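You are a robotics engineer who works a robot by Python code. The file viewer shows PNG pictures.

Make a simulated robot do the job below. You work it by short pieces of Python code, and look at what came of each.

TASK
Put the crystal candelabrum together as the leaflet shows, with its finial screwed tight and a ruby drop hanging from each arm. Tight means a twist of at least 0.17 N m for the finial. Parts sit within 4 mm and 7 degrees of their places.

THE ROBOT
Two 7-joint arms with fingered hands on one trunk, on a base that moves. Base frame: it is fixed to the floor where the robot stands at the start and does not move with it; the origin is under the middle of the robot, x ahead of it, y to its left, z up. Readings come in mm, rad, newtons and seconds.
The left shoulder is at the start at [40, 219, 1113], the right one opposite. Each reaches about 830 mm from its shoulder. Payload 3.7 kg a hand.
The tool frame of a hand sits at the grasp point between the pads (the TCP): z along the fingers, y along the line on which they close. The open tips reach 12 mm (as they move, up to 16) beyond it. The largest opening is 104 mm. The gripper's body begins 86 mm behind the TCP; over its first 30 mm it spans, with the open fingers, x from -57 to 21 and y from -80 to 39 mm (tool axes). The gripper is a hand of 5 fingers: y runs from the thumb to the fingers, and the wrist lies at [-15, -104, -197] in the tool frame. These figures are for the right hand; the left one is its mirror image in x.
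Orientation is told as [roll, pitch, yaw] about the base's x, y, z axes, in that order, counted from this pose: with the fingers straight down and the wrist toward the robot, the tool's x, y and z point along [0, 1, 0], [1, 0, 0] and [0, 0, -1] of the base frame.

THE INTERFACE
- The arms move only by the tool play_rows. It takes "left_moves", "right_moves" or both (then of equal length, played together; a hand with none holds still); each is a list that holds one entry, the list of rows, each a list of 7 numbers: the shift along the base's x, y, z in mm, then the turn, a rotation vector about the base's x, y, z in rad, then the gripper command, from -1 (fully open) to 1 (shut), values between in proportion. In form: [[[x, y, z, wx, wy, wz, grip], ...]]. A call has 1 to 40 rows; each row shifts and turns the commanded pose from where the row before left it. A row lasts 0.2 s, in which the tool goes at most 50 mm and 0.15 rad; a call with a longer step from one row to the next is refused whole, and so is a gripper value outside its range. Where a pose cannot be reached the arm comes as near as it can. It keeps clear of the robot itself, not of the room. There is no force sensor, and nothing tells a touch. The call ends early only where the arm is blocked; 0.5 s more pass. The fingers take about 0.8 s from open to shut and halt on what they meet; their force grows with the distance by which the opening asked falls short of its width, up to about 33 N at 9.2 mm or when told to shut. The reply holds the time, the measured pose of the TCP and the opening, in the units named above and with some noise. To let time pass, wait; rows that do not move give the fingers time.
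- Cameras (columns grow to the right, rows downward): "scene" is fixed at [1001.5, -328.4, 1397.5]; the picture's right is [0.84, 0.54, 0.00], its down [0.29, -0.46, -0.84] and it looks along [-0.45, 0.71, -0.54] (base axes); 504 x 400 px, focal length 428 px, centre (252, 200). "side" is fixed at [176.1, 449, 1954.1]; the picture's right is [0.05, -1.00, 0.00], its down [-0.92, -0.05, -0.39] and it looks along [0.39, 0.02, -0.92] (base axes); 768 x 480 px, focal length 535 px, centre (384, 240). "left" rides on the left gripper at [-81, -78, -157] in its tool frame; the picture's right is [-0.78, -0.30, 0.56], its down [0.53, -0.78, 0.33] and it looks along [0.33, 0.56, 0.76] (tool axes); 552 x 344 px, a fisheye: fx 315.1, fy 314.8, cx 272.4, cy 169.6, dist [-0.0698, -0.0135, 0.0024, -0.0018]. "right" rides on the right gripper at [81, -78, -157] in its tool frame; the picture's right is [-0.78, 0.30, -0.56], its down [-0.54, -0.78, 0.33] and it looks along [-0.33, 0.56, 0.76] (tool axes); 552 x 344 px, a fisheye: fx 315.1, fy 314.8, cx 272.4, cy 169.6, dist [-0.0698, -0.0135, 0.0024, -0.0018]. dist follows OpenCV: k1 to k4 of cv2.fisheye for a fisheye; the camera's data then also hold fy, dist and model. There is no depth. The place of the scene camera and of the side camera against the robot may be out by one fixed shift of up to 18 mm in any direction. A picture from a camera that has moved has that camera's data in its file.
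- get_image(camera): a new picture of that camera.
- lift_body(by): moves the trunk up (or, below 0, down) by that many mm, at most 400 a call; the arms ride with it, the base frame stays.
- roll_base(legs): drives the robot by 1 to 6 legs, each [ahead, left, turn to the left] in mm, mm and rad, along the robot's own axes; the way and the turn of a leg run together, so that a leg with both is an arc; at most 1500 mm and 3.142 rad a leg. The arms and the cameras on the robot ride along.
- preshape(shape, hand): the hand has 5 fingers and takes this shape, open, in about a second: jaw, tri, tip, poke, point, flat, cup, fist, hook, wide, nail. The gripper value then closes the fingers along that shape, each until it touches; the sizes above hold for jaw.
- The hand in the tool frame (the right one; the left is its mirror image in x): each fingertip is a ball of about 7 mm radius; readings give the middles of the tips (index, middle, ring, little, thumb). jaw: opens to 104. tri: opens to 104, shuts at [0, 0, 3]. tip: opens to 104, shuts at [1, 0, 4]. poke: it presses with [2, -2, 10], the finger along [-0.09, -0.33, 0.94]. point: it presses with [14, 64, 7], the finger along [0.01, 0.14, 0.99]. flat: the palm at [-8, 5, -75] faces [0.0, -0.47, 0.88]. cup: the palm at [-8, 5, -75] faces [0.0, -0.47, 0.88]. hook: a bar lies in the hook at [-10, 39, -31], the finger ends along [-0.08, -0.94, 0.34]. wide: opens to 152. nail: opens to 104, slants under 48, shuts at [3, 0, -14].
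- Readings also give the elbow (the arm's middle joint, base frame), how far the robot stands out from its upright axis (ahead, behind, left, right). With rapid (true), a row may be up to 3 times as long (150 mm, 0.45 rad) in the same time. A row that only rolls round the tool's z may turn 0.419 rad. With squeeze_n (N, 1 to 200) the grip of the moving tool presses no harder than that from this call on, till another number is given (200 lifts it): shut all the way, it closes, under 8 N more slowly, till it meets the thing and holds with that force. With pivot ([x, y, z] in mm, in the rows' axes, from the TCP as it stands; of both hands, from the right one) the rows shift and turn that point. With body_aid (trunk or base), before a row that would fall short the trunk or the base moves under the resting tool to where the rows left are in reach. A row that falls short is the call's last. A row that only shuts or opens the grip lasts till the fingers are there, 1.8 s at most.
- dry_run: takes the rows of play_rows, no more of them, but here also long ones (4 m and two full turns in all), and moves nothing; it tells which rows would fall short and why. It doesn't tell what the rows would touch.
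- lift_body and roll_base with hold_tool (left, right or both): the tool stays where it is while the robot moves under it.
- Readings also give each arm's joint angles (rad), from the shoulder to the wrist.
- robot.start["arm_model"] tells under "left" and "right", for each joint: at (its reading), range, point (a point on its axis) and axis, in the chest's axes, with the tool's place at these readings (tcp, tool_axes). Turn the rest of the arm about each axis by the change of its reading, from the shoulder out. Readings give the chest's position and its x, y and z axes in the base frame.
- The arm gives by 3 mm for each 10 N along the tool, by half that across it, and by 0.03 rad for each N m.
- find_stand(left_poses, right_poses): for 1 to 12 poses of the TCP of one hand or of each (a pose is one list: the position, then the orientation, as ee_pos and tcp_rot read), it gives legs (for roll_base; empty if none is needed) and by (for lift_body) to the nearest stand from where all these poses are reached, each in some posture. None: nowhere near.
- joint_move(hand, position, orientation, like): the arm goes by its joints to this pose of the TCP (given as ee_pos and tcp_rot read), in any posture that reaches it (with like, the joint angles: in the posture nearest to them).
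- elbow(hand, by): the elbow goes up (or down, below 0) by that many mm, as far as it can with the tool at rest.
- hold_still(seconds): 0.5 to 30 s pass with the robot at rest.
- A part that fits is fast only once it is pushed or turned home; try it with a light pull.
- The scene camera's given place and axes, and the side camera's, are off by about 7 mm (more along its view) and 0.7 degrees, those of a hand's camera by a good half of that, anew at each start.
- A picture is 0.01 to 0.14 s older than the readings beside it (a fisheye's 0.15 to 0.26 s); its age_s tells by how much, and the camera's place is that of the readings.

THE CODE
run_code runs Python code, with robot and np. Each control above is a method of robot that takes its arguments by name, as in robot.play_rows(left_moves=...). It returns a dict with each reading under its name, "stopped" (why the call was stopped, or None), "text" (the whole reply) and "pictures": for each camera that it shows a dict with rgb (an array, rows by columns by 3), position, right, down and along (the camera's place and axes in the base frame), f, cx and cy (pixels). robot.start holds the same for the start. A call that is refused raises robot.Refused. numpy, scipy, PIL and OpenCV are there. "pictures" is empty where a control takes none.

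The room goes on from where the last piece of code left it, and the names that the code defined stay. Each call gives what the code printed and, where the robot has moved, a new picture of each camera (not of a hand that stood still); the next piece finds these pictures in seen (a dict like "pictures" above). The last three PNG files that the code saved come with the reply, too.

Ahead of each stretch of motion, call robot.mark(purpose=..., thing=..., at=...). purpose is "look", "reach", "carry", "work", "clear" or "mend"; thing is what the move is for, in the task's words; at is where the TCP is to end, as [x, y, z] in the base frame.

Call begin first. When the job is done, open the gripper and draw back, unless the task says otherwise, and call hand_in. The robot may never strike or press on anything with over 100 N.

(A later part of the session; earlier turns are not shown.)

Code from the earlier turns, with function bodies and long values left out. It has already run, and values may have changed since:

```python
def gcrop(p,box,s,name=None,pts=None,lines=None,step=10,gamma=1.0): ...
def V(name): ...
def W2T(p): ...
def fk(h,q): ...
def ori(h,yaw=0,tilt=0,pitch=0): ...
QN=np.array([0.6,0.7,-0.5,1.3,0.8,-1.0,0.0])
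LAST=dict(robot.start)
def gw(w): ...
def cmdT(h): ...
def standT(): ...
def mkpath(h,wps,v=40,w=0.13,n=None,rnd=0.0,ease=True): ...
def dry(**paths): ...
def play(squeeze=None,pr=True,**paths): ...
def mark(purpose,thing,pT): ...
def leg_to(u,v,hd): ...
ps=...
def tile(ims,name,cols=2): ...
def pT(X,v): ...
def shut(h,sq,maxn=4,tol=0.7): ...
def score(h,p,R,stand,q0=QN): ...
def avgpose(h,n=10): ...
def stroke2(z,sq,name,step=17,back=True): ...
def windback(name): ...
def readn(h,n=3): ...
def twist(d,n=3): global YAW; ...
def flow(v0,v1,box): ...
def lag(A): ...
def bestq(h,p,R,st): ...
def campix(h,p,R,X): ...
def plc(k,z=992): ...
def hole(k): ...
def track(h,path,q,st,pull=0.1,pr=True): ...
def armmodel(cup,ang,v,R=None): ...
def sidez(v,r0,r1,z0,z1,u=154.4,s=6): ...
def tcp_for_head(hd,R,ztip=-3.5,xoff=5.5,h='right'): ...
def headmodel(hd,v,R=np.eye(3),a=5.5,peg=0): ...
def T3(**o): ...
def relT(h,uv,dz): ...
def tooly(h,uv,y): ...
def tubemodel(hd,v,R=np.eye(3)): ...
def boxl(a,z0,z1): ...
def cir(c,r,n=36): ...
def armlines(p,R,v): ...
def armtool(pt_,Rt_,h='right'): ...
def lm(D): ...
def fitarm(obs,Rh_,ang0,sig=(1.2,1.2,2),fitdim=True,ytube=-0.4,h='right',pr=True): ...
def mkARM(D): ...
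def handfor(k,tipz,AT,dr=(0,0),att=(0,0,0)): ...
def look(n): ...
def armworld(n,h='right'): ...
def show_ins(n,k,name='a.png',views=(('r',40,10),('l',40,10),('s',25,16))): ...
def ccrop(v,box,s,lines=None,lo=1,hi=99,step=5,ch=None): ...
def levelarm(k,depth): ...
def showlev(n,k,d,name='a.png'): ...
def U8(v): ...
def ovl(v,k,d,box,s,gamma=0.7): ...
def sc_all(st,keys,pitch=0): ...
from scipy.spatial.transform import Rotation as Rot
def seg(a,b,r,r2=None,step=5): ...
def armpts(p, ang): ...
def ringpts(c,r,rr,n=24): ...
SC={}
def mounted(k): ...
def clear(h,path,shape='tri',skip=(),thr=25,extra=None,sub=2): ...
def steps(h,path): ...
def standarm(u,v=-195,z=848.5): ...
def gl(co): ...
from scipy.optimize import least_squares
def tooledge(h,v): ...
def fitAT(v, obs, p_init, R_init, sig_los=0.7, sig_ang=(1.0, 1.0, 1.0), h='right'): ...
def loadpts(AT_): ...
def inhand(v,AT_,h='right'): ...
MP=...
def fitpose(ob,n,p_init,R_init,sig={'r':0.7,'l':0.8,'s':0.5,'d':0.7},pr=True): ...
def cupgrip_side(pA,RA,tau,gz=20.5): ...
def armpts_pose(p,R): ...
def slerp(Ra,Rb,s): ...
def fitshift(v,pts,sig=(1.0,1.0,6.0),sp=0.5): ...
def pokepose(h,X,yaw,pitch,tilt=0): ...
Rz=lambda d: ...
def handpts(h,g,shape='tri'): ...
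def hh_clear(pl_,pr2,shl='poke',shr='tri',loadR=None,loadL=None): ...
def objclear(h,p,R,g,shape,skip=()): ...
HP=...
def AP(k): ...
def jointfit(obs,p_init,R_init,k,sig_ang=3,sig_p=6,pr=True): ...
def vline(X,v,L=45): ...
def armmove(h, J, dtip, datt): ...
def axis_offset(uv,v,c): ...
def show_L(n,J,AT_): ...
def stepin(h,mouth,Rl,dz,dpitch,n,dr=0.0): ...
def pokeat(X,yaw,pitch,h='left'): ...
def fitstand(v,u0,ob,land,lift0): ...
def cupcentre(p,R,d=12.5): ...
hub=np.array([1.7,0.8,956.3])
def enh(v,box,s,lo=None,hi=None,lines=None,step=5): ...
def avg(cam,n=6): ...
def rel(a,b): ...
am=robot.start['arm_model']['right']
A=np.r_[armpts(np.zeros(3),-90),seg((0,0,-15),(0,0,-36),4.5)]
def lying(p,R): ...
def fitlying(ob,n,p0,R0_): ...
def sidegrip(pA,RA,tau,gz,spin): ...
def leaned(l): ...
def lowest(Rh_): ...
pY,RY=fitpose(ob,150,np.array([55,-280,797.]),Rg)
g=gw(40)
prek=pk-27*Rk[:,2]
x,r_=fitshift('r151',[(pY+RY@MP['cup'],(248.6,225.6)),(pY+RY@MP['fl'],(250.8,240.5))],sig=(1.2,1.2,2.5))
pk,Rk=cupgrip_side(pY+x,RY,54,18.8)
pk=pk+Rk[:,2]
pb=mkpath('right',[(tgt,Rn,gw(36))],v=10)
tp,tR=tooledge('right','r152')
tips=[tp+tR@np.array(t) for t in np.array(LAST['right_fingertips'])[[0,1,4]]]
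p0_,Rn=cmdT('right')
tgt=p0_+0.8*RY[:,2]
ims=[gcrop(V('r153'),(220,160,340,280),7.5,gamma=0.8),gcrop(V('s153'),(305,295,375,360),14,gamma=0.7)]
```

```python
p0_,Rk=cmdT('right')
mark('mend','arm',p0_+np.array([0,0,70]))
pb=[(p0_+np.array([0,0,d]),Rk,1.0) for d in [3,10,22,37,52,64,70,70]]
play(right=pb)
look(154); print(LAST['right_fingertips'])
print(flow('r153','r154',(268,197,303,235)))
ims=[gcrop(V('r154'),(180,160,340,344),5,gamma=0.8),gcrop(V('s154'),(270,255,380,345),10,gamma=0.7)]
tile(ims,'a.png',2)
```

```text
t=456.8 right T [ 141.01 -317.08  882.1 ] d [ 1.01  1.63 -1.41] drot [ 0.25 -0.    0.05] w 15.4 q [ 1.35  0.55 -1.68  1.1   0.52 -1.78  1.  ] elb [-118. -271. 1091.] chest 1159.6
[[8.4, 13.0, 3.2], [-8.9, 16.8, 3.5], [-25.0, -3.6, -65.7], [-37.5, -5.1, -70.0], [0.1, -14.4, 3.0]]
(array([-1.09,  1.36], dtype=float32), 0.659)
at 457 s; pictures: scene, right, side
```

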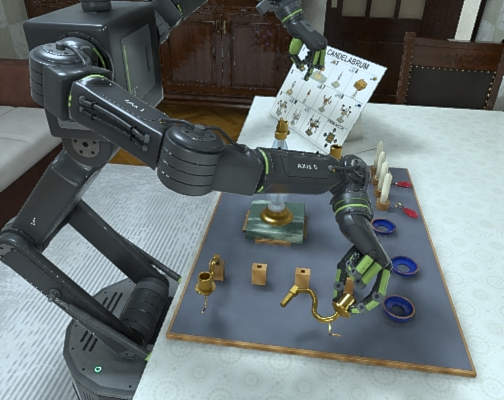

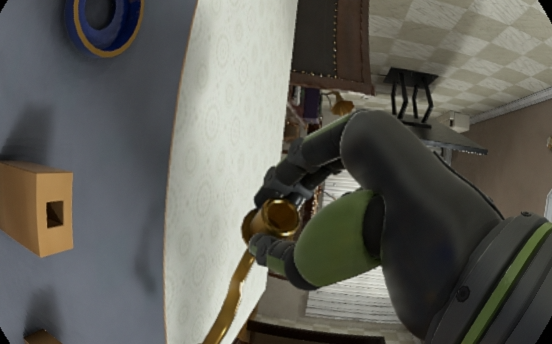

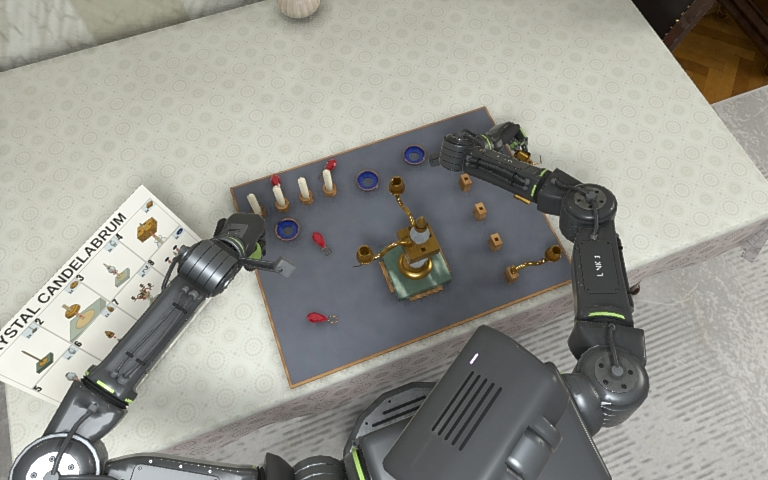

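View /workdir/runs/start0/a.png

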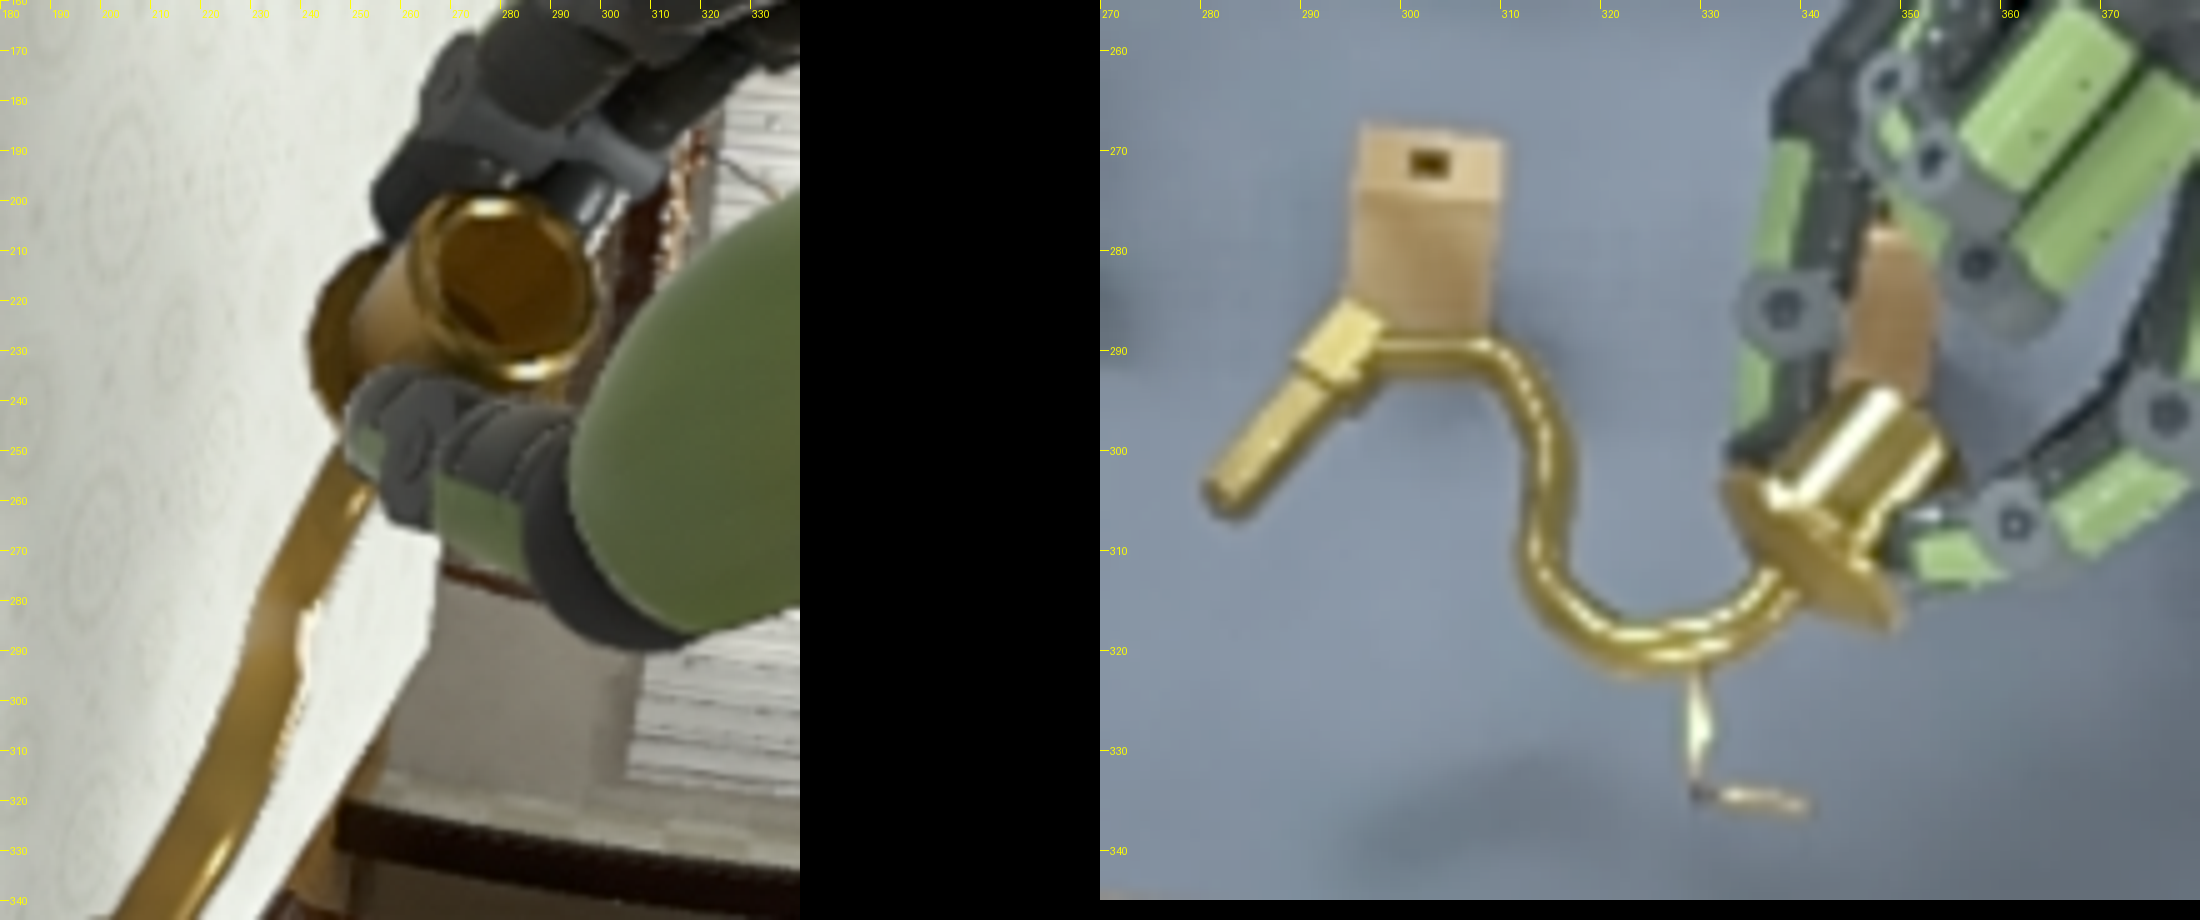

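```python
ob={'cup':{'r':(280.2,217.3),'s':(349.5,297.5)},'fl':{'s':(341.5,309),'r':(264.5,230)},'ht':{'s':(340.5,335.5)},'hb':{'s':(329.8,334.3)},'tip':{'s':(282.5,304)},'head':{'s':(297,286.5)}}
Rg=Rot.from_rotvec(np.radians(20)*(-RY[:,1])*-1).as_matrix()@RY
pH,RH=fitpose(ob,154,pY+np.array([0,0,75.]),RY)
tp,tR=tooledge('right','r154'); AT6=[tR.T@(pH-tp),tR.T@RH]
print(np.round(pH,1),'\n',np.round(RH,2)); print('in tool\n',np.round(AT6[1],2),'cup top',np.round(AT6[0]+AT6[1]@MP['cup'],1))
for t in np.array(LAST['right_fingertips'])[[0,1,4]]:
    q=AT6[1].T@(np.array(t)-AT6[0])-MP['cup']; print('   ',np.round(q,1),round(np.hypot(*q[:2]),1),round(np.degrees(np.arctan2(q[1],q[0]))))
ims=[gcrop(V('r154'),(180,160,340,344),5,gamma=0.8,lines=armlines(pH,RH,'r154')+[pT(SC['lying'][:1,:3]*0+(A[2:22,:3]@RH.T+pH),'r154')]),gcrop(V('s154'),(270,255,380,345),10,gamma=0.7,lines=armlines(pH,RH,'s154'))]
tile(ims,'c.png',2)
pRh,RRh=handfor('R',0,AT6,att=(4,0,0)); print(np.round(pRh,1),'\n',np.round(RRh,2))
for st in [(-425,100,1160,0),(-425,250,1160,0),(-425,330,1160,0),(-425,400,1160,0),(-450,300,1160,-25),(-480,380,1160,-35),(-480,300,1160,-35),(-470,250,1160,-30),(-470,330,1160,-20),(-470,330,1100,-20),(-470,330,1240,-20),(-520,300,1160,-35),(-520,200,1160,-35)]:
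    s=score('right',pRh,RRh,st); print(st,round(float(s[0]),2),np.round(s[1],2))
print({k:LAST[k] for k in LAST if 'stand' in k or 'out' in k}); print(am['range'])
```

```text
res [ 0.  -1.3  0.4 -1.8 -2.8  0.6 -0.   0.6  1.  -0.8 -1.1  1.1 -0.   0.5 -0.1 -0.5]
[  61.8 -270.   859.7] 
 [[ 0.42 -0.72  0.55]
 [ 0.25  0.67  0.7 ]
 [-0.87 -0.15  0.46]]
in tool
 [[ 0.97  0.11  0.23]
 [ 0.1  -0.99  0.05]
 [ 0.23 -0.02 -0.97]] cup top [  1.    2.2 -10.6]
    [ 11.5 -10.3 -11.2] 15.4 -42
    [ -4.8 -15.9 -15.2] 16.6 -107
    [  0.7  16.1 -14.2] 16.1 88
[   3. -119. 1011.] 
 [[ 0.97  0.1   0.23]
 [ 0.09 -0.99  0.04]
 [ 0.24 -0.02 -0.97]]
(-425, 100, 1160, 0) 0.09 [ 2.    0.67 -1.88  2.11  1.45 -1.92  2.89]
(-425, 250, 1160, 0) 0.02 [ 1.72  1.17 -1.56  2.15  1.1  -1.99  2.38]
(-425, 330, 1160, 0) 0.05 [ 1.17  1.32 -0.94  2.07  0.91 -1.96  2.04]
(-425, 400, 1160, 0) 0.14 [ 0.68  1.36 -0.39  1.93  0.82 -1.86  1.79]
(-450, 300, 1160, -25) 0.03 [ 0.91 -0.19 -0.08  1.59 -0.62 -1.98  0.9 ]
(-480, 380, 1160, -35) 0.26 [ 1.26  0.08 -0.68  1.06  0.17 -1.74  1.34]
(-480, 300, 1160, -35) 0.1 [ 1.21 -0.01 -0.72  1.22  0.12 -1.91  1.45]
(-470, 250, 1160, -30) 0.02 [ 0.96 -0.29 -0.26  1.44 -0.56 -1.99  1.08]
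(-470, 330, 1160, -20) 0.07 [ 1.3   0.6  -1.    1.56  0.6  -1.94  1.77]
(-470, 330, 1100, -20) 0.1 [ 1.59  0.63 -1.24  1.51  0.86 -1.91  1.83]
(-470, 330, 1240, -20) 0.08 [ 0.84  0.3  -0.43  1.57 -0.04 -1.92  1.38]
(-520, 300, 1160, -35) 0.24 [ 1.31 -0.1  -0.73  0.94  0.12 -1.76  1.46]
(-520, 200, 1160, -35) 0.09 [ 1.26 -0.24 -0.79  1.04  0.08 -1.92  1.59]
{'stands out': [644.0, 350.0, 556.0, 446.0], "left joints allow a turn about the tool's z of": [3.142, -2.793], "right joints allow a turn about the tool's z of": [0.698, -1.571]}
[[-1.15192, 2.96706], [-0.40143, 2.56563], [-2.56563, 2.56563], [0.03491, 2.51327], [-2.86234, 2.86234], [-2.00713, 2.00713], [-3.00197, 3.00197]]
at 457 s; pictures: none, as the robot has not moved
```

```python
print(QN, LAST['right_joints'] if 'right_joints' in LAST else [k for k in LAST])
def best(h,p,R,st,seeds=None):
    out=[]
    for q0 in seeds or [QN,[1.3,1.2,-1.2,1.6,0.9,-1.5,1.8],[0.6,1.7,-0.2,1.8,0.9,-1.3,1.6],[2.0,0.9,-1.9,1.5,1.4,-1.5,2.2],[1.2,0.3,-0.7,1.1,0.2,-1.6,1.3]]:
        s,q=score(h,p,R,st,np.array(q0,float)); out.append((round(float(s),2),np.round(q,2)))
    return sorted(out,key=lambda t:-t[0])
for st in [(-425,100,1160,0),(-425,100,1300,0),(-425,250,1300,0),(-425,330,1160,0),(-425,330,1300,0),(-550,200,1160,0),(-550,200,1300,0),(-550,300,1160,0),(-550,300,1280,0),(-600,200,1280,0),(-600,300,1200,0),(-520,300,1160,-35),(-520,300,1250,-25)]:
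    b=best('right',pRh,RRh,st); print(st,b[0],b[1][0])
```

```text
[ 0.6  0.7 -0.5  1.3  0.8 -1.   0. ] ['stopped', 'text', 'time', 'left_ee_pos', 'left_tcp_rot', 'left_grip_width', 'left_shape', 'left_fingertips', 'left_joint angles', 'left_elbow', 'right_ee_pos', 'right_tcp_rot', 'right_grip_width', 'right_shape', 'right_fingertips', 'right_joint angles', 'right_elbow', 'trunk travel left (down, up)', 'robot x, y, heading', 'stands out', 'chest position', 'chest axes', 'arm_model', "left joints allow a turn about the tool's z of", "right joints allow a turn about the tool's z of", 'pictures']
(-425, 100, 1160, 0) (0.1, array([ 2.  ,  0.67, -1.89,  2.11,  1.45, -1.91,  2.89])) 0.09
(-425, 100, 1300, 0) (0.05, array([ 0.26, -0.3 , -0.14,  2.08, -1.  , -1.95,  1.14])) 0.03
(-425, 250, 1300, 0) (0.23, array([ 1.29,  1.16, -1.56,  2.12,  0.78, -1.78,  2.52])) 0.14
(-425, 330, 1160, 0) (0.15, array([ 1.67,  1.37, -1.51,  2.07,  1.  , -1.86,  2.12])) 0.09
(-425, 330, 1300, 0) (0.42, array([ 1.26,  1.34, -1.53,  2.03,  0.76, -1.59,  2.32])) 0.36
(-550, 200, 1160, 0) (0.15, array([ 1.76,  0.79, -1.67,  1.64,  1.08, -1.85,  2.31])) 0.09
(-550, 200, 1300, 0) (0.28, array([ 1.37,  0.78, -1.58,  1.61,  0.82, -1.72,  2.4 ])) 0.16
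(-550, 300, 1160, 0) (0.24, array([ 1.69,  0.98, -1.58,  1.59,  0.97, -1.76,  2.06])) 0.14
(-550, 300, 1280, 0) (0.41, array([ 1.38,  0.98, -1.52,  1.57,  0.81, -1.6 ,  2.18])) 0.31
(-600, 200, 1280, 0) (0.34, array([ 1.43,  0.66, -1.57,  1.37,  0.85, -1.67,  2.27])) 0.22
(-600, 300, 1200, 0) (0.36, array([ 1.58,  0.85, -1.55,  1.34,  0.9 , -1.64,  2.01])) 0.26
(-520, 300, 1160, -35) (0.46, array([ 1.65,  0.06, -1.55,  0.94,  0.97, -1.55,  1.81])) 0.37
(-520, 300, 1250, -25) (0.46, array([ 1.49,  0.36, -1.56,  1.22,  0.84, -1.55,  2.01])) 0.35
at 457 s; pictures: none, as the robot has not moved
```

```python
print(LAST['trunk travel left (down, up)'])
SC.pop('lying',None)
def ptsclear(h,p,R,g,shape,skip=()):
    H=handpts(h,g,shape); best_=(1e9,)
    for hn,A_ in H.items():
        W=A_[:,:3]@R.T+p
        for on,B in SC.items():
            if on in skip or np.linalg.norm(B[:,:3].mean(0)-W.mean(0))>450: continue
            m=(np.linalg.norm(W[:,None]-B[None,:,:3],axis=2)-A_[:,3][:,None]-B[:,3][None]).min()
            if m<best_[0]: best_=(round(float(m),1),hn,on)
    return best_
tipL=np.array([-2,-0.1,3.3])
X=np.array([1.7,-31,1000.]); X2=np.array([1.7,-28.5,974.])
for yaw,tilt,pitch in [(0,0,45),(0,0,60),(-15,0,60),(-15,-20,55),(-30,-20,55),(-30,-30,60),(0,-20,50),(15,0,50),(-30,-40,65),(-20,-30,70)]:
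    R=ori('left',yaw,tilt,pitch); p=X-R@tipL; p2=X2-R@tipL
    hc=hh_clear([(p,R,-1)],[(pRh,RRh,0.7)])
    print((yaw,tilt,pitch),ptsclear('left',p,R,-1,'poke'),ptsclear('left',p2,R,-1,'poke',skip=('hub',)),hc,'cam',np.round(p+R@[-81,-78,-157]),[best('left',p,R,st,[QN,QN*[1,1,-1,1,-1,1,-1]])[0][0] for st in [(-425,330,1300,0),(-480,270,1290,0),(-550,270,1280,0)]])
for st in [(-480,270,1290,0),(-500,290,1290,0),(-550,270,1280,0)]: print(st,best('right',pRh,RRh,st)[0])
print(LAST['left_joint angles'])
```

```text
[-389.0, 83.0]
(0, 0, 45) (-2.5, 'folded', 'finial') (-6.8, 'folded', 'finial') (10.5, 'palm', 'palm', 0) cam [-167. -110. 1058.] [-2.23, -1.58, -1.68]
(0, 0, 60) (4.1, 'folded', 'finial') (2.4, 'folded', 'crystal') (25.9, 'palm', 'palm', 0) cam [-176. -110. 1013.] [-1.6, -1.53, -1.57]
(-15, 0, 60) (-4.0, 'folded', 'finial') (-5.1, 'folded', 'crystal') (36.3, 'palm', 'palm', 0) cam [-190.  -61. 1013.] [-1.63, -0.59, -0.77]
(-15, -20, 55) (7.3, 'folded', 'finial') (3.2, 'folded', 'finial') (15.9, 'index', 'thumb', 0) cam [-173. -118. 1007.] [-1.52, -1.38, -1.75]
(-30, -20, 55) (0.7, 'folded', 'finial') (-4.2, 'folded', 'finial') (25.2, 'palm', 'palm', 0) cam [-189.  -70. 1007.] [-1.59, -0.8, -0.92]
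(-30, -30, 60) (8.3, 'folded', 'finial') (4.5, 'folded', 'finial') (27.2, 'index', 'thumb', 0) cam [-181.  -97.  982.] [-1.2, -1.28, -1.38]
(0, -20, 50) (10.0, 'index', 'crystal') (4.7, 'index', 'crystal') (-1.5, 'index', 'thumb', 0) cam [-143. -160. 1020.] [-3.22, -1.66, -2.28]
(15, 0, 50) (6.9, 'folded', 'finial') (3.5, 'index', 'crystal') (6.8, 'palm', 'palm', 0) cam [-145. -152. 1043.] [-2.96, -1.95, -2.17]
(-30, -40, 65) (11.5, 'index', 'crystal') (5.6, 'index', 'crystal') (27.0, 'index', 'thumb', 0) cam [-165. -124.  960.] [-2.02, -1.4, -1.47]
(-20, -30, 70) (11.1, 'index', 'crystal') (5.1, 'index', 'crystal') (30.4, 'index', 'thumb', 0) cam [-162. -130.  961.] [-1.55, -1.3, -1.78]
(-480, 270, 1290, 0) (0.3, array([ 1.34,  1.09, -1.55,  1.9 ,  0.8 , -1.71,  2.37]))
(-500, 290, 1290, 0) (0.35, array([ 1.34,  1.08, -1.53,  1.8 ,  0.8 , -1.65,  2.3 ]))
(-550, 270, 1280, 0) (0.36, array([ 1.39,  0.92, -1.54,  1.6 ,  0.82, -1.65,  2.25]))
[2.283, 1.019, -2.101, 2.037, 1.581, -0.941, 0.599]
at 457 s; pictures: none, as the robot has not moved
```

```python
SEEDS=[QN,[1.3,1.0,-1.5,1.6,0.9,-1.3,1.0],[1.2,0.3,-0.7,1.1,0.2,-1.2,0.8],[1.5,0.2,-1.5,1.0,1.0,-1.0,1.8]]
cands=[(-15,-20,55),(-30,-30,60),(-30,-40,65),(-20,-30,70),(-40,-40,60),(-45,-50,60)]
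for c in cands:
    R=ori('left',*c); print(c,ptsclear('left',X-R@tipL,R,-1,'poke'),ptsclear('left',X2-R@tipL,R,-1,'poke',skip=('hub',)),hh_clear([(X-R@tipL,R,-1)],[(pRh,RRh,0.7)]))
for st in [(-520,300,1160,-35),(-480,300,1200,-35),(-460,250,1230,-35),(-460,300,1230,-45),(-480,200,1230,-35),(-500,150,1230,-30),(-440,330,1230,-30)]:
    print(st,'R',best('right',pRh,RRh,st)[0][0],'L',[best('left',X-ori('left',*c)@tipL,ori('left',*c),st,SEEDS)[0][0] for c in cands])
```

```text
(-15, -20, 55) (7.3, 'folded', 'finial') (3.2, 'folded', 'finial') (15.9, 'index', 'thumb', 0)
(-30, -30, 60) (8.3, 'folded', 'finial') (4.5, 'folded', 'finial') (27.2, 'index', 'thumb', 0)
(-30, -40, 65) (11.5, 'index', 'crystal') (5.6, 'index', 'crystal') (27.0, 'index', 'thumb', 0)
(-20, -30, 70) (11.1, 'index', 'crystal') (5.1, 'index', 'crystal') (30.4, 'index', 'thumb', 0)
(-40, -40, 60) (9.6, 'folded', 'finial') (4.9, 'folded', 'finial') (29.3, 'index', 'thumb', 0)
(-45, -50, 60) (12.2, 'index', 'crystal') (6.5, 'index', 'crystal') (28.7, 'index', 'thumb', 0)
(-520, 300, 1160, -35) R 0.46 L [0.24, 0.35, 0.26, 0.22, 0.39, 0.35]
(-480, 300, 1200, -35) R 0.43 L [0.22, 0.31, 0.18, 0.15, 0.33, 0.29]
(-460, 250, 1230, -35) R 0.37 L [0.28, 0.37, 0.27, 0.25, 0.4, 0.37]
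(-460, 300, 1230, -45) R 0.41 L [0.27, 0.38, 0.26, 0.23, 0.4, 0.36]
(-480, 200, 1230, -35) R 0.35 L [0.38, 0.49, 0.38, 0.36, 0.52, 0.47]
(-500, 150, 1230, -30) R 0.3 L [0.45, 0.53, 0.46, 0.43, 0.56, 0.55]
(-440, 330, 1230, -30) R 0.42 L [0.02, 0.08, -0.31, -0.38, 0.1, 0.04]
at 457 s; pictures: none, as the robot has not moved
```

```python
ST=(-515,255,1160,-35)
ph,Rh=handfor('R',12,AT6,dr=(0,-9),att=(5,0,0)); print('hover',np.round(ph,1),best('right',ph,Rh,ST)[0])
hR=hub+[0,-24,0]
def lview(p,R):
    c=p+R@[-81,-78,-157]; d=c-hR
    return np.round(c),'az',round(np.degrees(np.arctan2(d[1],-d[0]))),'el',round(np.degrees(np.arctan2(d[2],np.hypot(*d[:2])))),'dist',round(np.linalg.norm(d)),'px',np.round(campix('left',p,R,hR)),np.round(campix('left',p,R,hR+[0,0,45])),np.round(campix('left',p,R,hR+[0,-94,65]))
for nm,tip_,o in [('A',(-30,-29,1022),(-35,-35,60)),('A2',(-34,-25,1025),(-30,-25,55)),('A3',(-45,-10,1025),(-30,-20,55)),('B',(-70,55,1015),(-75,-25,55)),('B2',(-55,60,1025),(-70,0,60)),('B3',(-55,65,1025),(-60,0,70)),('B4',(-50,60,1030),(-55,10,70)),('B5',(-70,40,1030),(-30,20,45))]:
    R=ori('left',*o); p=np.array(tip_)-R@tipL
    print(nm,lview(p,R),ptsclear('left',p,R,-1,'poke'),hh_clear([(p,R,-1)],[(ph,Rh,0.7)],loadR=loadpts(AT6)),best('left',p,R,ST,SEEDS)[0][0])
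print([np.round(campix('right',ph,Rh,hub+HP[k])) for k in ('hR','cFR','cNR','bFR')],np.round(campix('right',ph,Rh,ph+Rh@AT6[0])))
q=best('right',ph,Rh,ST)[0][1]; t,Rq,ps,ax=fk('right',q); print(np.round(ps@Rz(ST[3]).T+ST[:3]))
```

```text
hover [   3.  -128.9 1021.3] (0.41, array([ 1.69,  0.04, -1.57,  1.02,  1.03, -1.6 ,  1.89]))
Traceback (most recent call last):
  File "code282", line 9, in <module>
    print(nm,lview(p,R),ptsclear('left',p,R,-1,'poke'),hh_clear([(p,R,-1)],[(ph,Rh,0.7)],loadR=loadpts(AT6)),best('left',p,R,ST,SEEDS)[0][0])
             ~~~~~^^^^^
  File "code282", line 6, in lview
    return np.round(c),'az',round(np.degrees(np.arctan2(d[1],-d[0]))),'el',round(np.degrees(np.arctan2(d[2],np.hypot(*d[:2])))),'dist',round(np.linalg.norm(d)),'px',np.round(campix('left',p,R,hR)),np.round(campix('left',p,R,hR+[0,0,45])),np.round(campix('left',p,R,hR+[0,-94,65]))
                                                                                                                                                                     ~~~~~~~~^^^^^^^^^^^^^^^^^^^^^^^
ValueError: setting an array element with a sequence. The requested array has an inhomogeneous shape after 1 dimensions. The detected shape was (2,) + inhomogeneous part.
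at 457 s; pictures: none, as the robot has not moved
```

```python
def cpx(h,p,R,X):
    o=campix(h,p,R,X); return np.round(np.array(o[0] if np.ndim(o[0]) else o[:2],float)).astype(int).tolist()
def lview(p,R,hR=hub+[0,-24,0],cup=hub+[0,-118,65]):
    c=p+R@[-81,-78,-157]; d=c-hR
    return np.round(c).tolist(),'az',round(np.degrees(np.arctan2(d[1],-d[0]))),'el',round(np.degrees(np.arctan2(d[2],np.hypot(*d[:2])))),'dist',round(np.linalg.norm(d)),'px',cpx('left',p,R,hR),cpx('left',p,R,hR+[0,0,45]),cpx('left',p,R,cup)
for nm,tip_,o in [('A',(-30,-29,1022),(-35,-35,60)),('A2',(-34,-25,1025),(-30,-25,55)),('A3',(-45,-10,1025),(-30,-20,55)),('B',(-70,55,1015),(-75,-25,55)),('B2',(-55,60,1025),(-70,0,60)),('B3',(-55,65,1025),(-60,0,70)),('B4',(-50,60,1030),(-55,10,70)),('B5',(-70,40,1030),(-30,20,45))]:
    R=ori('left',*o); p=np.array(tip_)-R@tipL
    print(nm,lview(p,R),ptsclear('left',p,R,-1,'poke'),hh_clear([(p,R,-1)],[(ph,Rh,0.7)],loadR=loadpts(AT6)),best('left',p,R,ST,SEEDS)[0][0])
print([cpx('right',ph,Rh,hub+HP[k]) for k in ('hR','cFR','cNR','bFR')],cpx('right',ph,Rh,ph+Rh@AT6[0]))
q=best('right',ph,Rh,ST)[0][1]; t,Rq,ps,ax=fk('right',q); print(np.round(ps@Rz(ST[3]).T+ST[:3]))
```

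```text
A ([-213.0, -92.0, 998.0], 'az', -18, 'el', 10, 'dist', 229, 'px', [354, 287], [309, 246], [376, 126]) (23.5, 'index', 'finial') (22.6, 'index', 'load', 0) 0.38
A2 ([-222.0, -78.0, 1025.0], 'az', -14, 'el', 17, 'dist', 240, 'px', [353, 281], [310, 242], [379, 128]) (23.4, 'index', 'finial') (27.7, 'index', 'load', 0) 0.4
A3 ([-236.0, -49.0, 1032.0], 'az', -6, 'el', 18, 'dist', 251, 'px', [359, 267], [321, 228], [388, 123]) (26.0, 'index', 'finial') (41.3, 'index', 'load', 0) 0.44
B ([-240.0, 151.0, 1015.0], 'az', 36, 'el', 11, 'dist', 303, 'px', [348, 243], [314, 212], [345, 149]) (62.9, 'folded', 'armL') (98.6, 'index', 'load', 0) 0.12
B2 ([-190.0, 200.0, 1038.0], 'az', 49, 'el', 15, 'dist', 305, 'px', [329, 271], [305, 233], [335, 184]) (38.0, 'folded', 'armL') (96.3, 'index', 'load', 0) 0.26
B3 ([-212.0, 179.0, 1007.0], 'az', 43, 'el', 10, 'dist', 299, 'px', [355, 279], [333, 238], [374, 192]) (38.5, 'folded', 'armL') (101.3, 'index', 'load', 0) 0.25
B4 ([-199.0, 185.0, 1015.0], 'az', 46, 'el', 12, 'dist', 295, 'px', [346, 290], [326, 248], [368, 203]) (33.3, 'folded', 'armL') (96.0, 'index', 'load', 0) 0.29
B5 ([-236.0, 114.0, 1101.0], 'az', 30, 'el', 28, 'dist', 310, 'px', [322, 248], [305, 208], [362, 148]) (58.0, 'index', 'finial') (89.9, 'index', 'load', 0) 0.11
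[[185, 362], [150, 330], [231, 370], [151, 328]] [201, 360]
[[-570.  107. 1152.]
 [-609.   50. 1152.]
 [-534.   -7. 1163.]
 [-347. -125. 1190.]
 [-253. -109. 1198.]
 [ -68.  -37. 1212.]
 [ -54.  -67. 1168.]]
at 457 s; pictures: none, as the robot has not moved
```

```python
print(standT(), np.round(W2T([0,0,0])), leg_to(ST[0],ST[1],ST[3]))
p0_,Rn=cmdT('right')
for s in (0.45,0.6,0.75):
    RW=slerp(Rn,Rh,s); W=np.array([45,-225,1010.])
    print(s,[best('right',W,RW,(-425+(ST[0]+425)*f,99.5+(ST[1]-99.5)*f,1160,ST[3]*f))[0][0] for f in (0,0.33,0.66,1)],'head',np.round(W+RW@AT6[0]),'tip',np.round(W+RW@(AT6[0]+AT6[1]@MP['tip'])))
RW=slerp(Rn,Rh,0.6)
pb=mkpath('right',[(p0_+[-15,12,55],slerp(Rn,Rh,0.2),1.0),(W,RW,1.0)],v=22,w=0.08,rnd=1.0)
clear('right',pb,extra=loadpts(AT6),thr=45); print(steps('right',pb),dry(right=pb).split('\n')[0])
```

```text
(np.float64(-426.00923969209623), np.float64(98.14773403885705), np.float64(1159.6), np.float64(-0.30658948645309864)) [-733. -113.    0.] [-132.69187015222263, 122.52410567515754, -0.6055142422074102]
0.45 [0.02, 0.12, 0.3, -0.37] head [  -2. -150.  978.] tip [ -20. -164.  945.]
0.6 [0.03, 0.15, 0.31, -0.31] head [  11. -143.  981.] tip [  -3. -151.  944.]
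0.75 [0.04, 0.18, 0.34, -0.23] head [  23. -137.  985.] tip [  14. -141.  946.]
right 12 rows; close: {}
(20.2, 0.08) every row is in reach
at 457 s; pictures: scene, side
```

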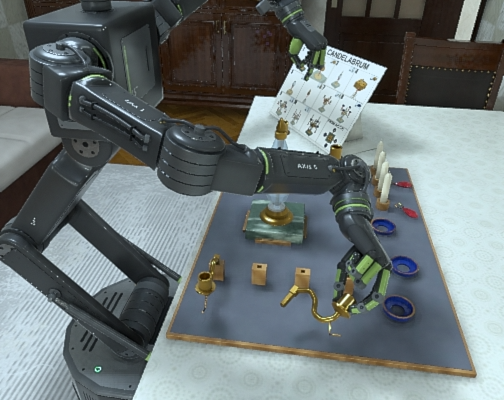

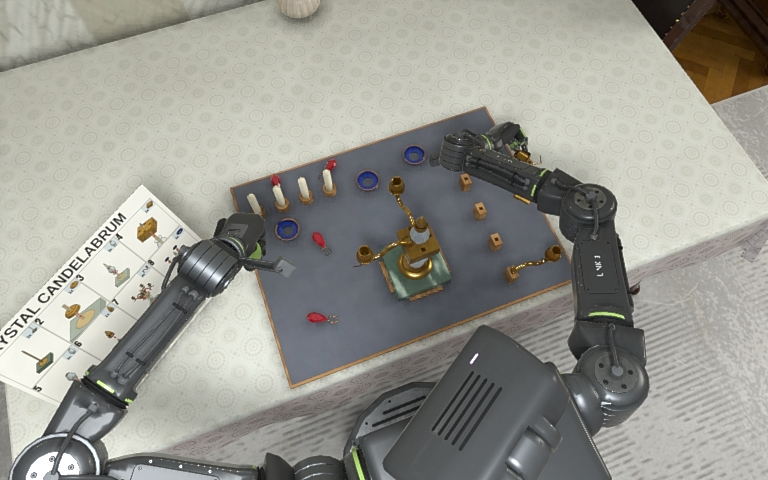

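```python
res=[]
for W in [(-10,-185,1000),(-30,-190,990),(10,-170,1000)]:
  for psi in (10,30,50):
    for lam in (0,20,35):
        Ra=Rz(psi)@Rot.from_euler('y',-lam,degrees=True).as_matrix(); RW=Ra@AT6[1].T; W_=np.array(W,float)
        sc=[best('right',W_,RW,(-425+(ST[0]+425)*f,99.5+(ST[1]-99.5)*f,1160,ST[3]*f),[[1.5,0.6,-1.6,1.5,0.9,-1.5,1.8]])[0][0] for f in (0,0.5,1)]
        res.append((min(sc),W,psi,lam,sc,np.round(W_+RW@AT6[0]).tolist()))
for r_ in sorted(res,key=lambda t:-t[0])[:12]: print(r_)
```

```text
(0.16, (10, -170, 1000), 50, 0, [0.16, 0.65, 0.72], [-61.0, -112.0, 979.0])
(0.13, (10, -170, 1000), 30, 0, [0.13, 0.4, 0.65], [-37.0, -91.0, 979.0])
(0.12, (-10, -185, 1000), 30, 0, [0.12, 0.4, 0.68], [-57.0, -106.0, 979.0])
(0.09, (-10, -185, 1000), 50, 0, [0.09, 0.59, 0.8], [-81.0, -127.0, 979.0])
(0.05, (-30, -190, 990), 30, 0, [0.05, 0.4, 0.67], [-77.0, -111.0, 969.0])
(0.05, (10, -170, 1000), 50, 20, [0.05, 0.57, 0.86], [-56.0, -107.0, 980.0])
(0.03, (10, -170, 1000), 50, 35, [0.03, 0.54, 0.92], [-53.0, -103.0, 982.0])
(0.02, (-10, -185, 1000), 10, 0, [0.02, 0.18, 0.48], [-27.0, -95.0, 979.0])
(0.02, (-30, -190, 990), 10, 0, [0.02, 0.17, 0.46], [-47.0, -100.0, 969.0])
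(0.02, (-30, -190, 990), 50, 0, [0.02, 0.52, 0.87], [-101.0, -132.0, 969.0])
(0.02, (10, -170, 1000), 10, 0, [0.02, 0.19, 0.49], [-7.0, -80.0, 979.0])
(0.02, (10, -170, 1000), 10, 20, [0.02, 0.25, 0.62], [-0.0, -79.0, 980.0])
at 457 s; pictures: none, as the robot has not moved
```

```python
res=[]
for W in [(40,-170,990),(60,-160,980),(80,-150,970),(60,-180,960),(90,-170,950),(40,-190,950)]:
  for psi in (50,70,85):
    for lam in (-15,0,20):
        Ra=Rz(psi)@Rot.from_euler('y',-lam,degrees=True).as_matrix(); RW=Ra@AT6[1].T; W_=np.array(W,float)
        sc=[best('right',W_,RW,(-425+(ST[0]+425)*f,99.5+(ST[1]-99.5)*f,1160,ST[3]*f),[[1.5,0.6,-1.6,1.5,0.9,-1.5,1.8]])[0][0] for f in (0,1)]
        res.append((min(sc),W,psi,lam,sc,np.round(W_+RW@AT6[0]).tolist()))
for r_ in sorted(res,key=lambda t:-t[0])[:16]: print(r_)
print(Rot.from_matrix(Rn@AT6[1]).as_euler('xyz',degrees=True))
```

```text
(0.4, (60, -160, 980), 70, -15, [0.41, 0.4], [-28.0, -135.0, 960.0])
(0.4, (80, -150, 970), 50, 0, [0.41, 0.4], [9.0, -92.0, 949.0])
(0.39, (60, -180, 960), 70, 0, [0.39, 0.41], [-27.0, -150.0, 939.0])
(0.38, (60, -180, 960), 70, -15, [0.42, 0.38], [-28.0, -155.0, 940.0])
(0.37, (60, -160, 980), 70, 0, [0.37, 0.47], [-27.0, -130.0, 959.0])
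(0.36, (40, -170, 990), 85, 0, [0.38, 0.36], [-51.0, -163.0, 969.0])
(0.36, (60, -160, 980), 70, 20, [0.36, 0.44], [-24.0, -123.0, 960.0])
(0.36, (90, -170, 950), 50, 20, [0.36, 0.5], [24.0, -107.0, 930.0])
(0.36, (40, -190, 950), 85, -15, [0.36, 0.48], [-52.0, -189.0, 930.0])
(0.35, (40, -170, 990), 85, -15, [0.35, 0.5], [-52.0, -169.0, 970.0])
(0.35, (60, -160, 980), 85, -15, [0.42, 0.35], [-32.0, -159.0, 960.0])
(0.35, (40, -190, 950), 70, -15, [0.35, 0.51], [-48.0, -165.0, 930.0])
(0.35, (40, -190, 950), 70, 20, [0.35, 0.44], [-44.0, -153.0, 930.0])
(0.34, (40, -170, 990), 70, -15, [0.34, 0.51], [-48.0, -145.0, 970.0])
(0.34, (60, -180, 960), 50, 0, [0.34, 0.51], [-11.0, -122.0, 939.0])
(0.33, (60, -160, 980), 50, 0, [0.33, 0.51], [-11.0, -102.0, 959.0])
[-18.92  60.82  30.37]
at 457 s; pictures: none, as the robot has not moved
```

```python
W=np.array([68,-170,965.]); RW=Rz(60)@AT6[1].T
p0_,Rn=cmdT('right')
pb=mkpath('right',[(p0_+[-12,30,40],slerp(Rn,RW,0.35),1.0),(W,RW,1.0)],v=22,w=0.09,rnd=1.0)
clear('right',pb,extra=loadpts(AT6),thr=45); t_=dry(right=pb).split('\n')[0]; print(steps('right',pb),t_)
if t_.startswith('every'):
    mark('carry','arm',W)
    play(right=pb); look(155); print(LAST['right_fingertips']); print(flow('r154','r155',(262,197,303,238)))
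    gcrop(V('r155'),(180,160,340,344),5,'a.png',gamma=0.8)
```

```text
right 15 rows; close: {}
(16.5, 0.087) every row is in reach
t=460.1 right T [  69.19 -168.61  965.  ] d [1.19 1.39 0.  ] drot [0.07 0.31 0.04] w 15.4 q [ 1.28  1.15 -1.27  2.12  0.84 -1.34  1.5 ] elb [-248. -404. 1118.] chest 1159.2
[[7.9, 12.3, 3.3], [-9.5, 18.1, 4.6], [-25.0, -3.6, -65.7], [-37.5, -5.1, -70.0], [-2.5, -13.5, 1.5]]
(array([6.49, 2.68], dtype=float32), 0.397)
at 460 s; pictures: scene, right, side, a.png
```

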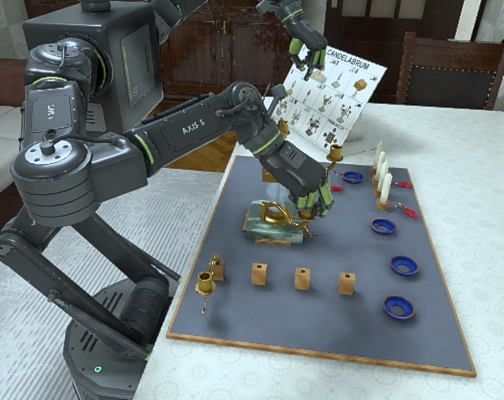

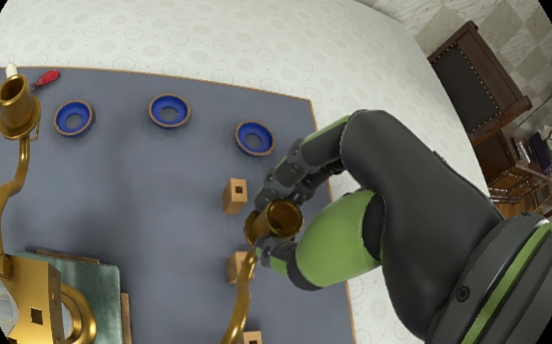

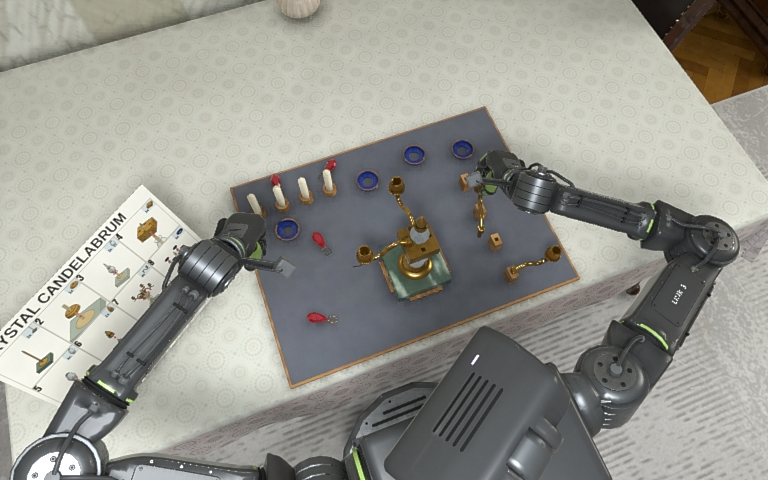

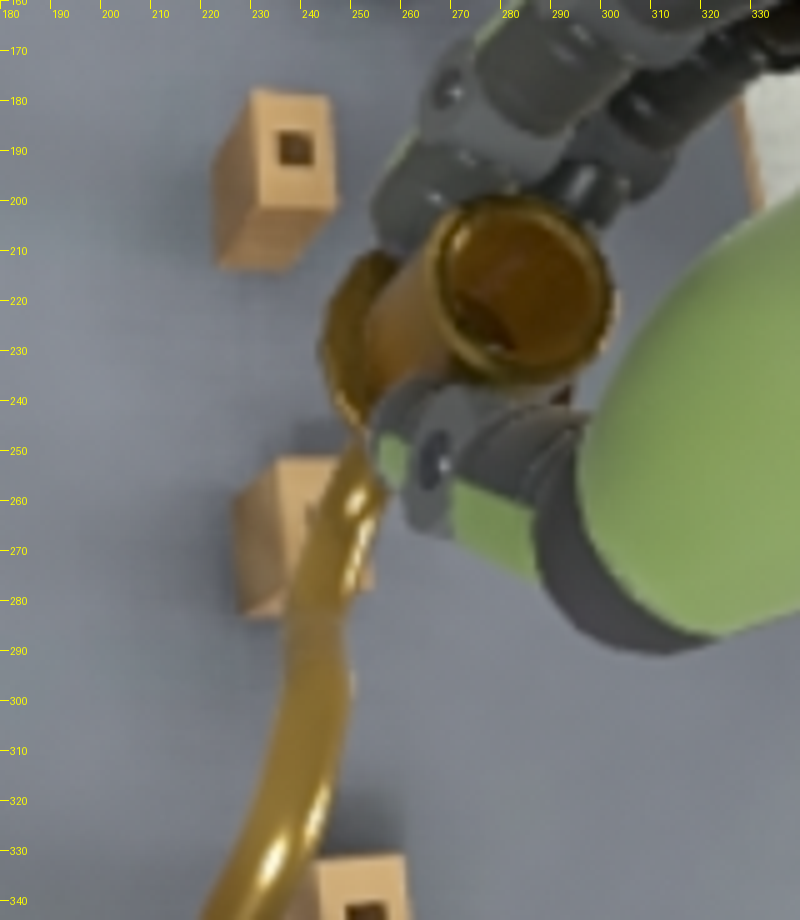

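```python
pH,RH=inhand('r155',AT6)
ims=[gcrop(V('s155'),(255,180,345,255),10,gamma=0.7,lines=armlines(pH,RH,'s155')),gcrop(V('d155'),(455,170,515,245),10,gamma=0.7,lines=armlines(pH,RH,'d155')),gcrop(V('s155'),(255,180,345,255),10,gamma=0.7),gcrop(V('d155'),(455,170,515,245),10,gamma=0.7)]
tile(ims,'a.png',2)
```

```text
at 460 s; pictures: a.png
```

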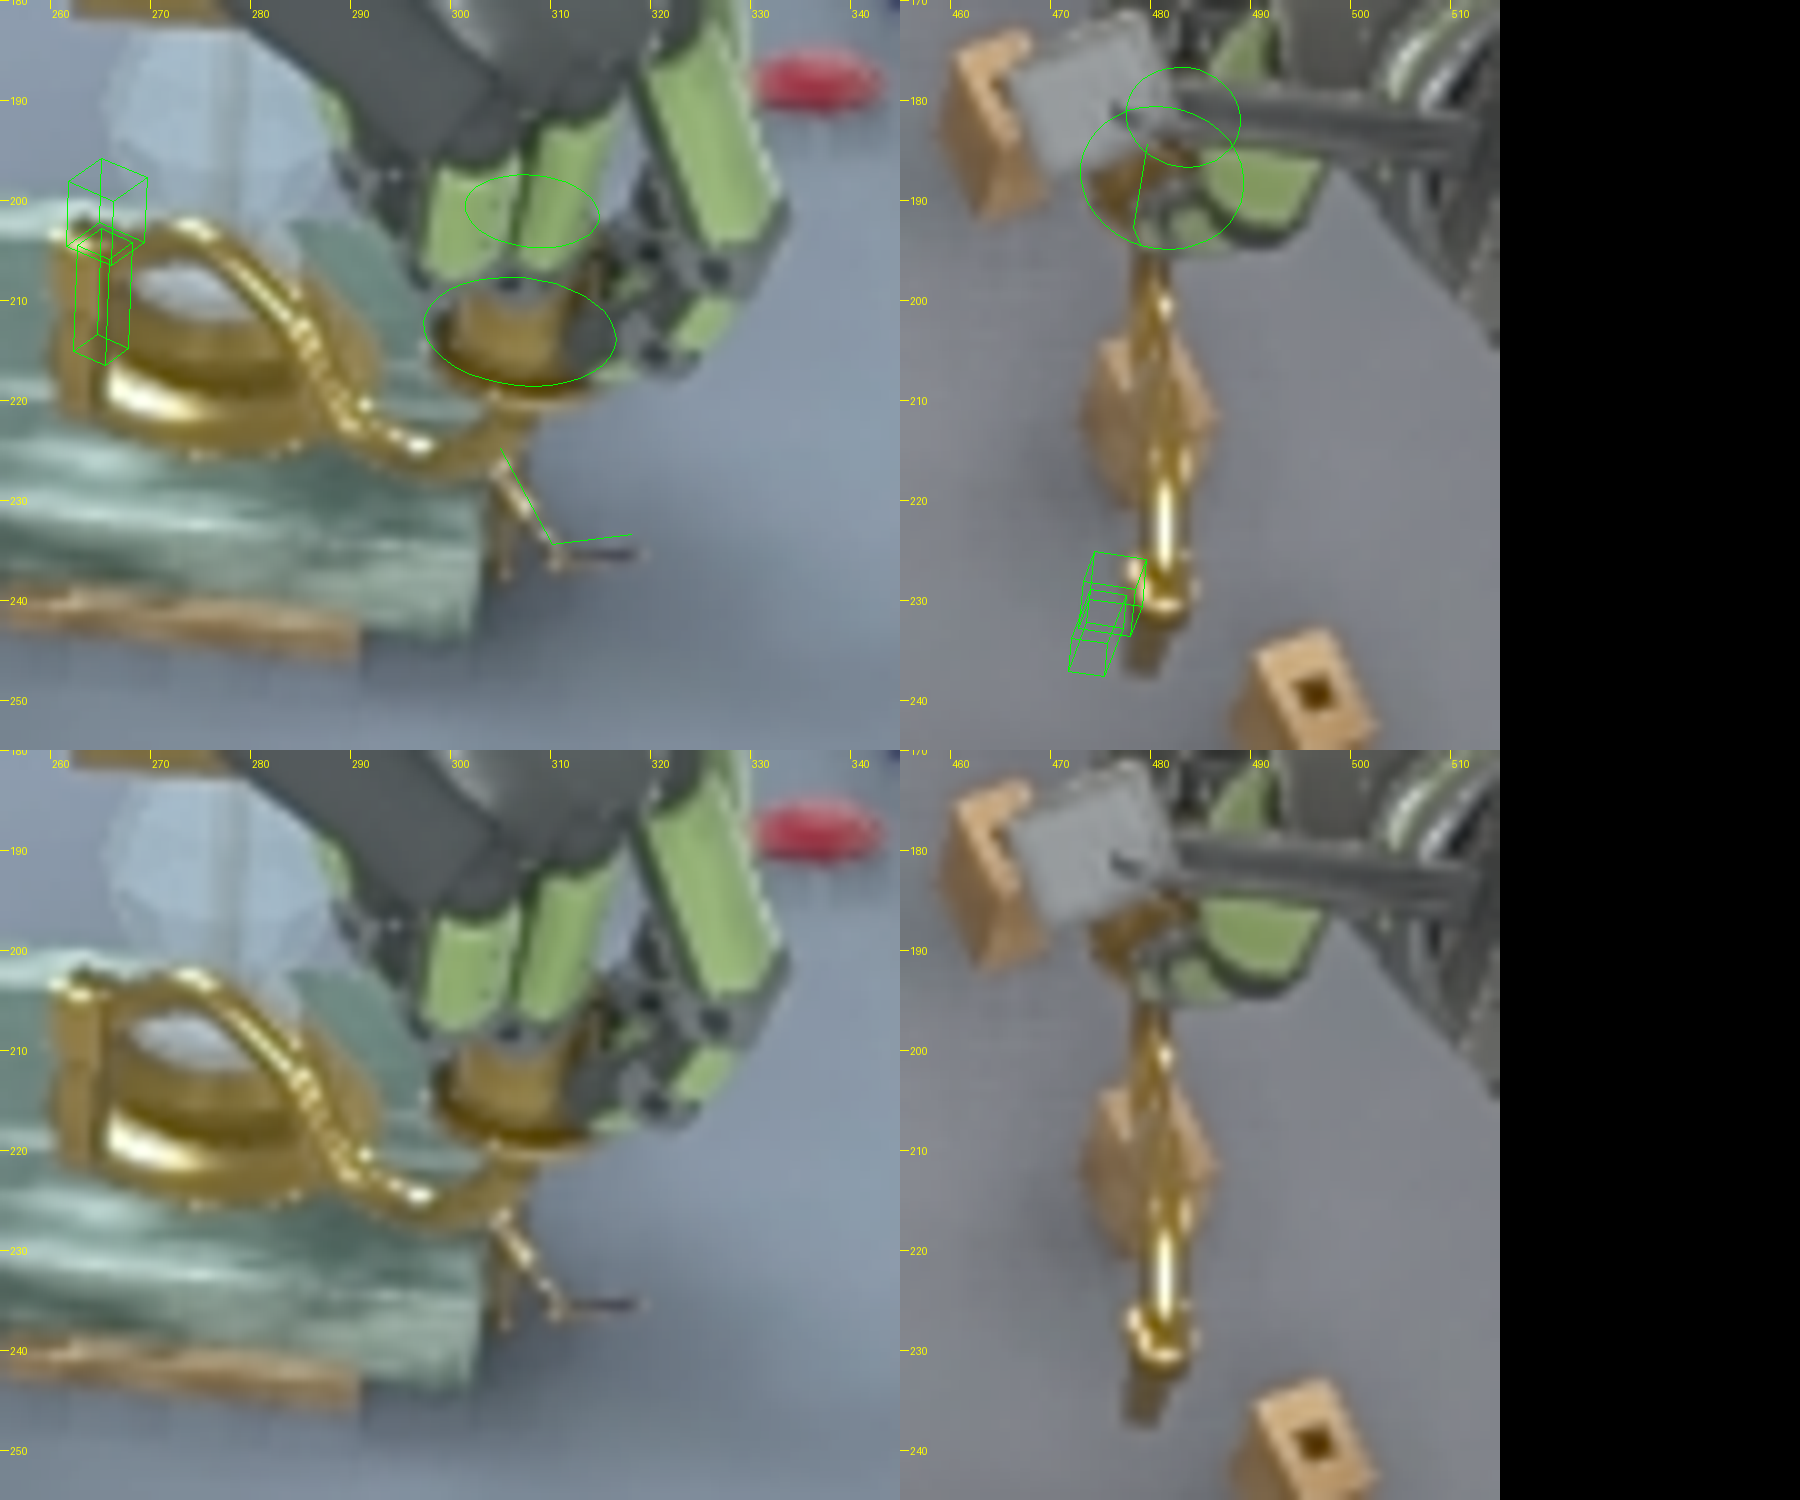

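```python
ob={'cup':{'r':(284.3,218)},'fl':{'s':(306.8,214.3),'r':(267,231)},'ht':{'s':(318.7,235.3)},'hb':{'s':(310.7,235.8)},'tip':{'s':(262.6,221),'d':(479.2,235.8)},'head':{'s':(263.2,202.8),'d':(481.3,228.3)}}
def fitpose2(ob,n,p0,R0_,sig={'r':0.6,'l':0.6,'s':0.5,'d':0.6},own='r',ssh=2.0):
    cams=sorted({c for o in ob.values() for c in o}-{own})
    def res(x):
        p=p0+x[:3]; R=Rot.from_rotvec(np.radians(x[3:6])).as_matrix()@R0_; sh={c:x[6+3*i:9+3*i] for i,c in enumerate(cams)}; sh[own]=np.zeros(3)
        return np.r_[np.concatenate([(np.array(pT(p+R@AP(k)+sh[c],c+str(n)))-np.array(uv))/sig[c] for k,o in ob.items() for c,uv in o.items()]),x[6:]/ssh]
    s=least_squares(res,np.zeros(6+3*len(cams))); x=s.x; print('res',np.round(s.fun,1))
    return p0+x[:3],Rot.from_rotvec(np.radians(x[3:6])).as_matrix()@R0_
def gripinfo(AT_,h='right'):
    print('in tool\n',np.round(AT_[1],2),'cup top',np.round(AT_[0]+AT_[1]@MP['cup'],1))
    for t in np.array(LAST[h+'_fingertips'])[[0,1,4]]:
        q=AT_[1].T@(np.array(t)-AT_[0])-MP['cup']; print('   ',np.round(q,1),round(np.hypot(*q[:2]),1),round(np.degrees(np.arctan2(q[1],q[0]))))
pH,RH=fitpose2(ob,155,pH,RH)
tp,tR=tooledge('right','r155'); AT7=[tR.T@(pH-tp),tR.T@RH]; gripinfo(AT7)
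print(Rot.from_matrix(AT6[1].T@AT7[1]).as_rotvec(degrees=True))
ph,Rh=handfor('R',12,AT7,dr=(0,-9),att=(5,0,0)); print('hover',np.round(ph,1),best('right',ph,Rh,ST)[0])
for st in [(-515,255,1160,-35),(-515,285,1160,-38),(-515,255,1160,-42)]:
    print(st,best('right',ph,Rh,st)[0][0],best('right',*cmdT('right'),st)[0][0],best('left',X-ori('left',-35,-35,60)@tipL,ori('left',-35,-35,60),st,SEEDS)[0][0])
```

```text
res [-1.4  0.2 -0.3  1.4  1.6 -0.2  0.6 -1.4  0.2  0.8  0.3 -1.5 -0.8 -0.1 -0.7  0.4  0.9  0.2  0.2  0.1  0.  -0.2 -0.3 -0.4]
in tool
 [[ 0.97  0.01  0.23]
 [ 0.   -1.    0.02]
 [ 0.23 -0.02 -0.97]] cup top [ -1.7   2.6 -10.1]
    [ 12.5  -9.8 -10.6] 15.9 -38
    [ -4.1 -15.8 -15.8] 16.3 -104
    [  1.9  15.9 -11.7] 16.0 83
[-1.72  0.09  5.38]
hover [   5.7 -128.4 1022.6] (0.38, array([ 1.7 , -0.01, -1.57,  0.92,  1.05, -1.63,  1.93]))
(-515, 255, 1160, -35) 0.38 0.46 0.42
(-515, 285, 1160, -38) 0.32 -0.09 0.4
(-515, 255, 1160, -42) 0.16 -0.12 0.45
at 460 s; pictures: none, as the robot has not moved
```

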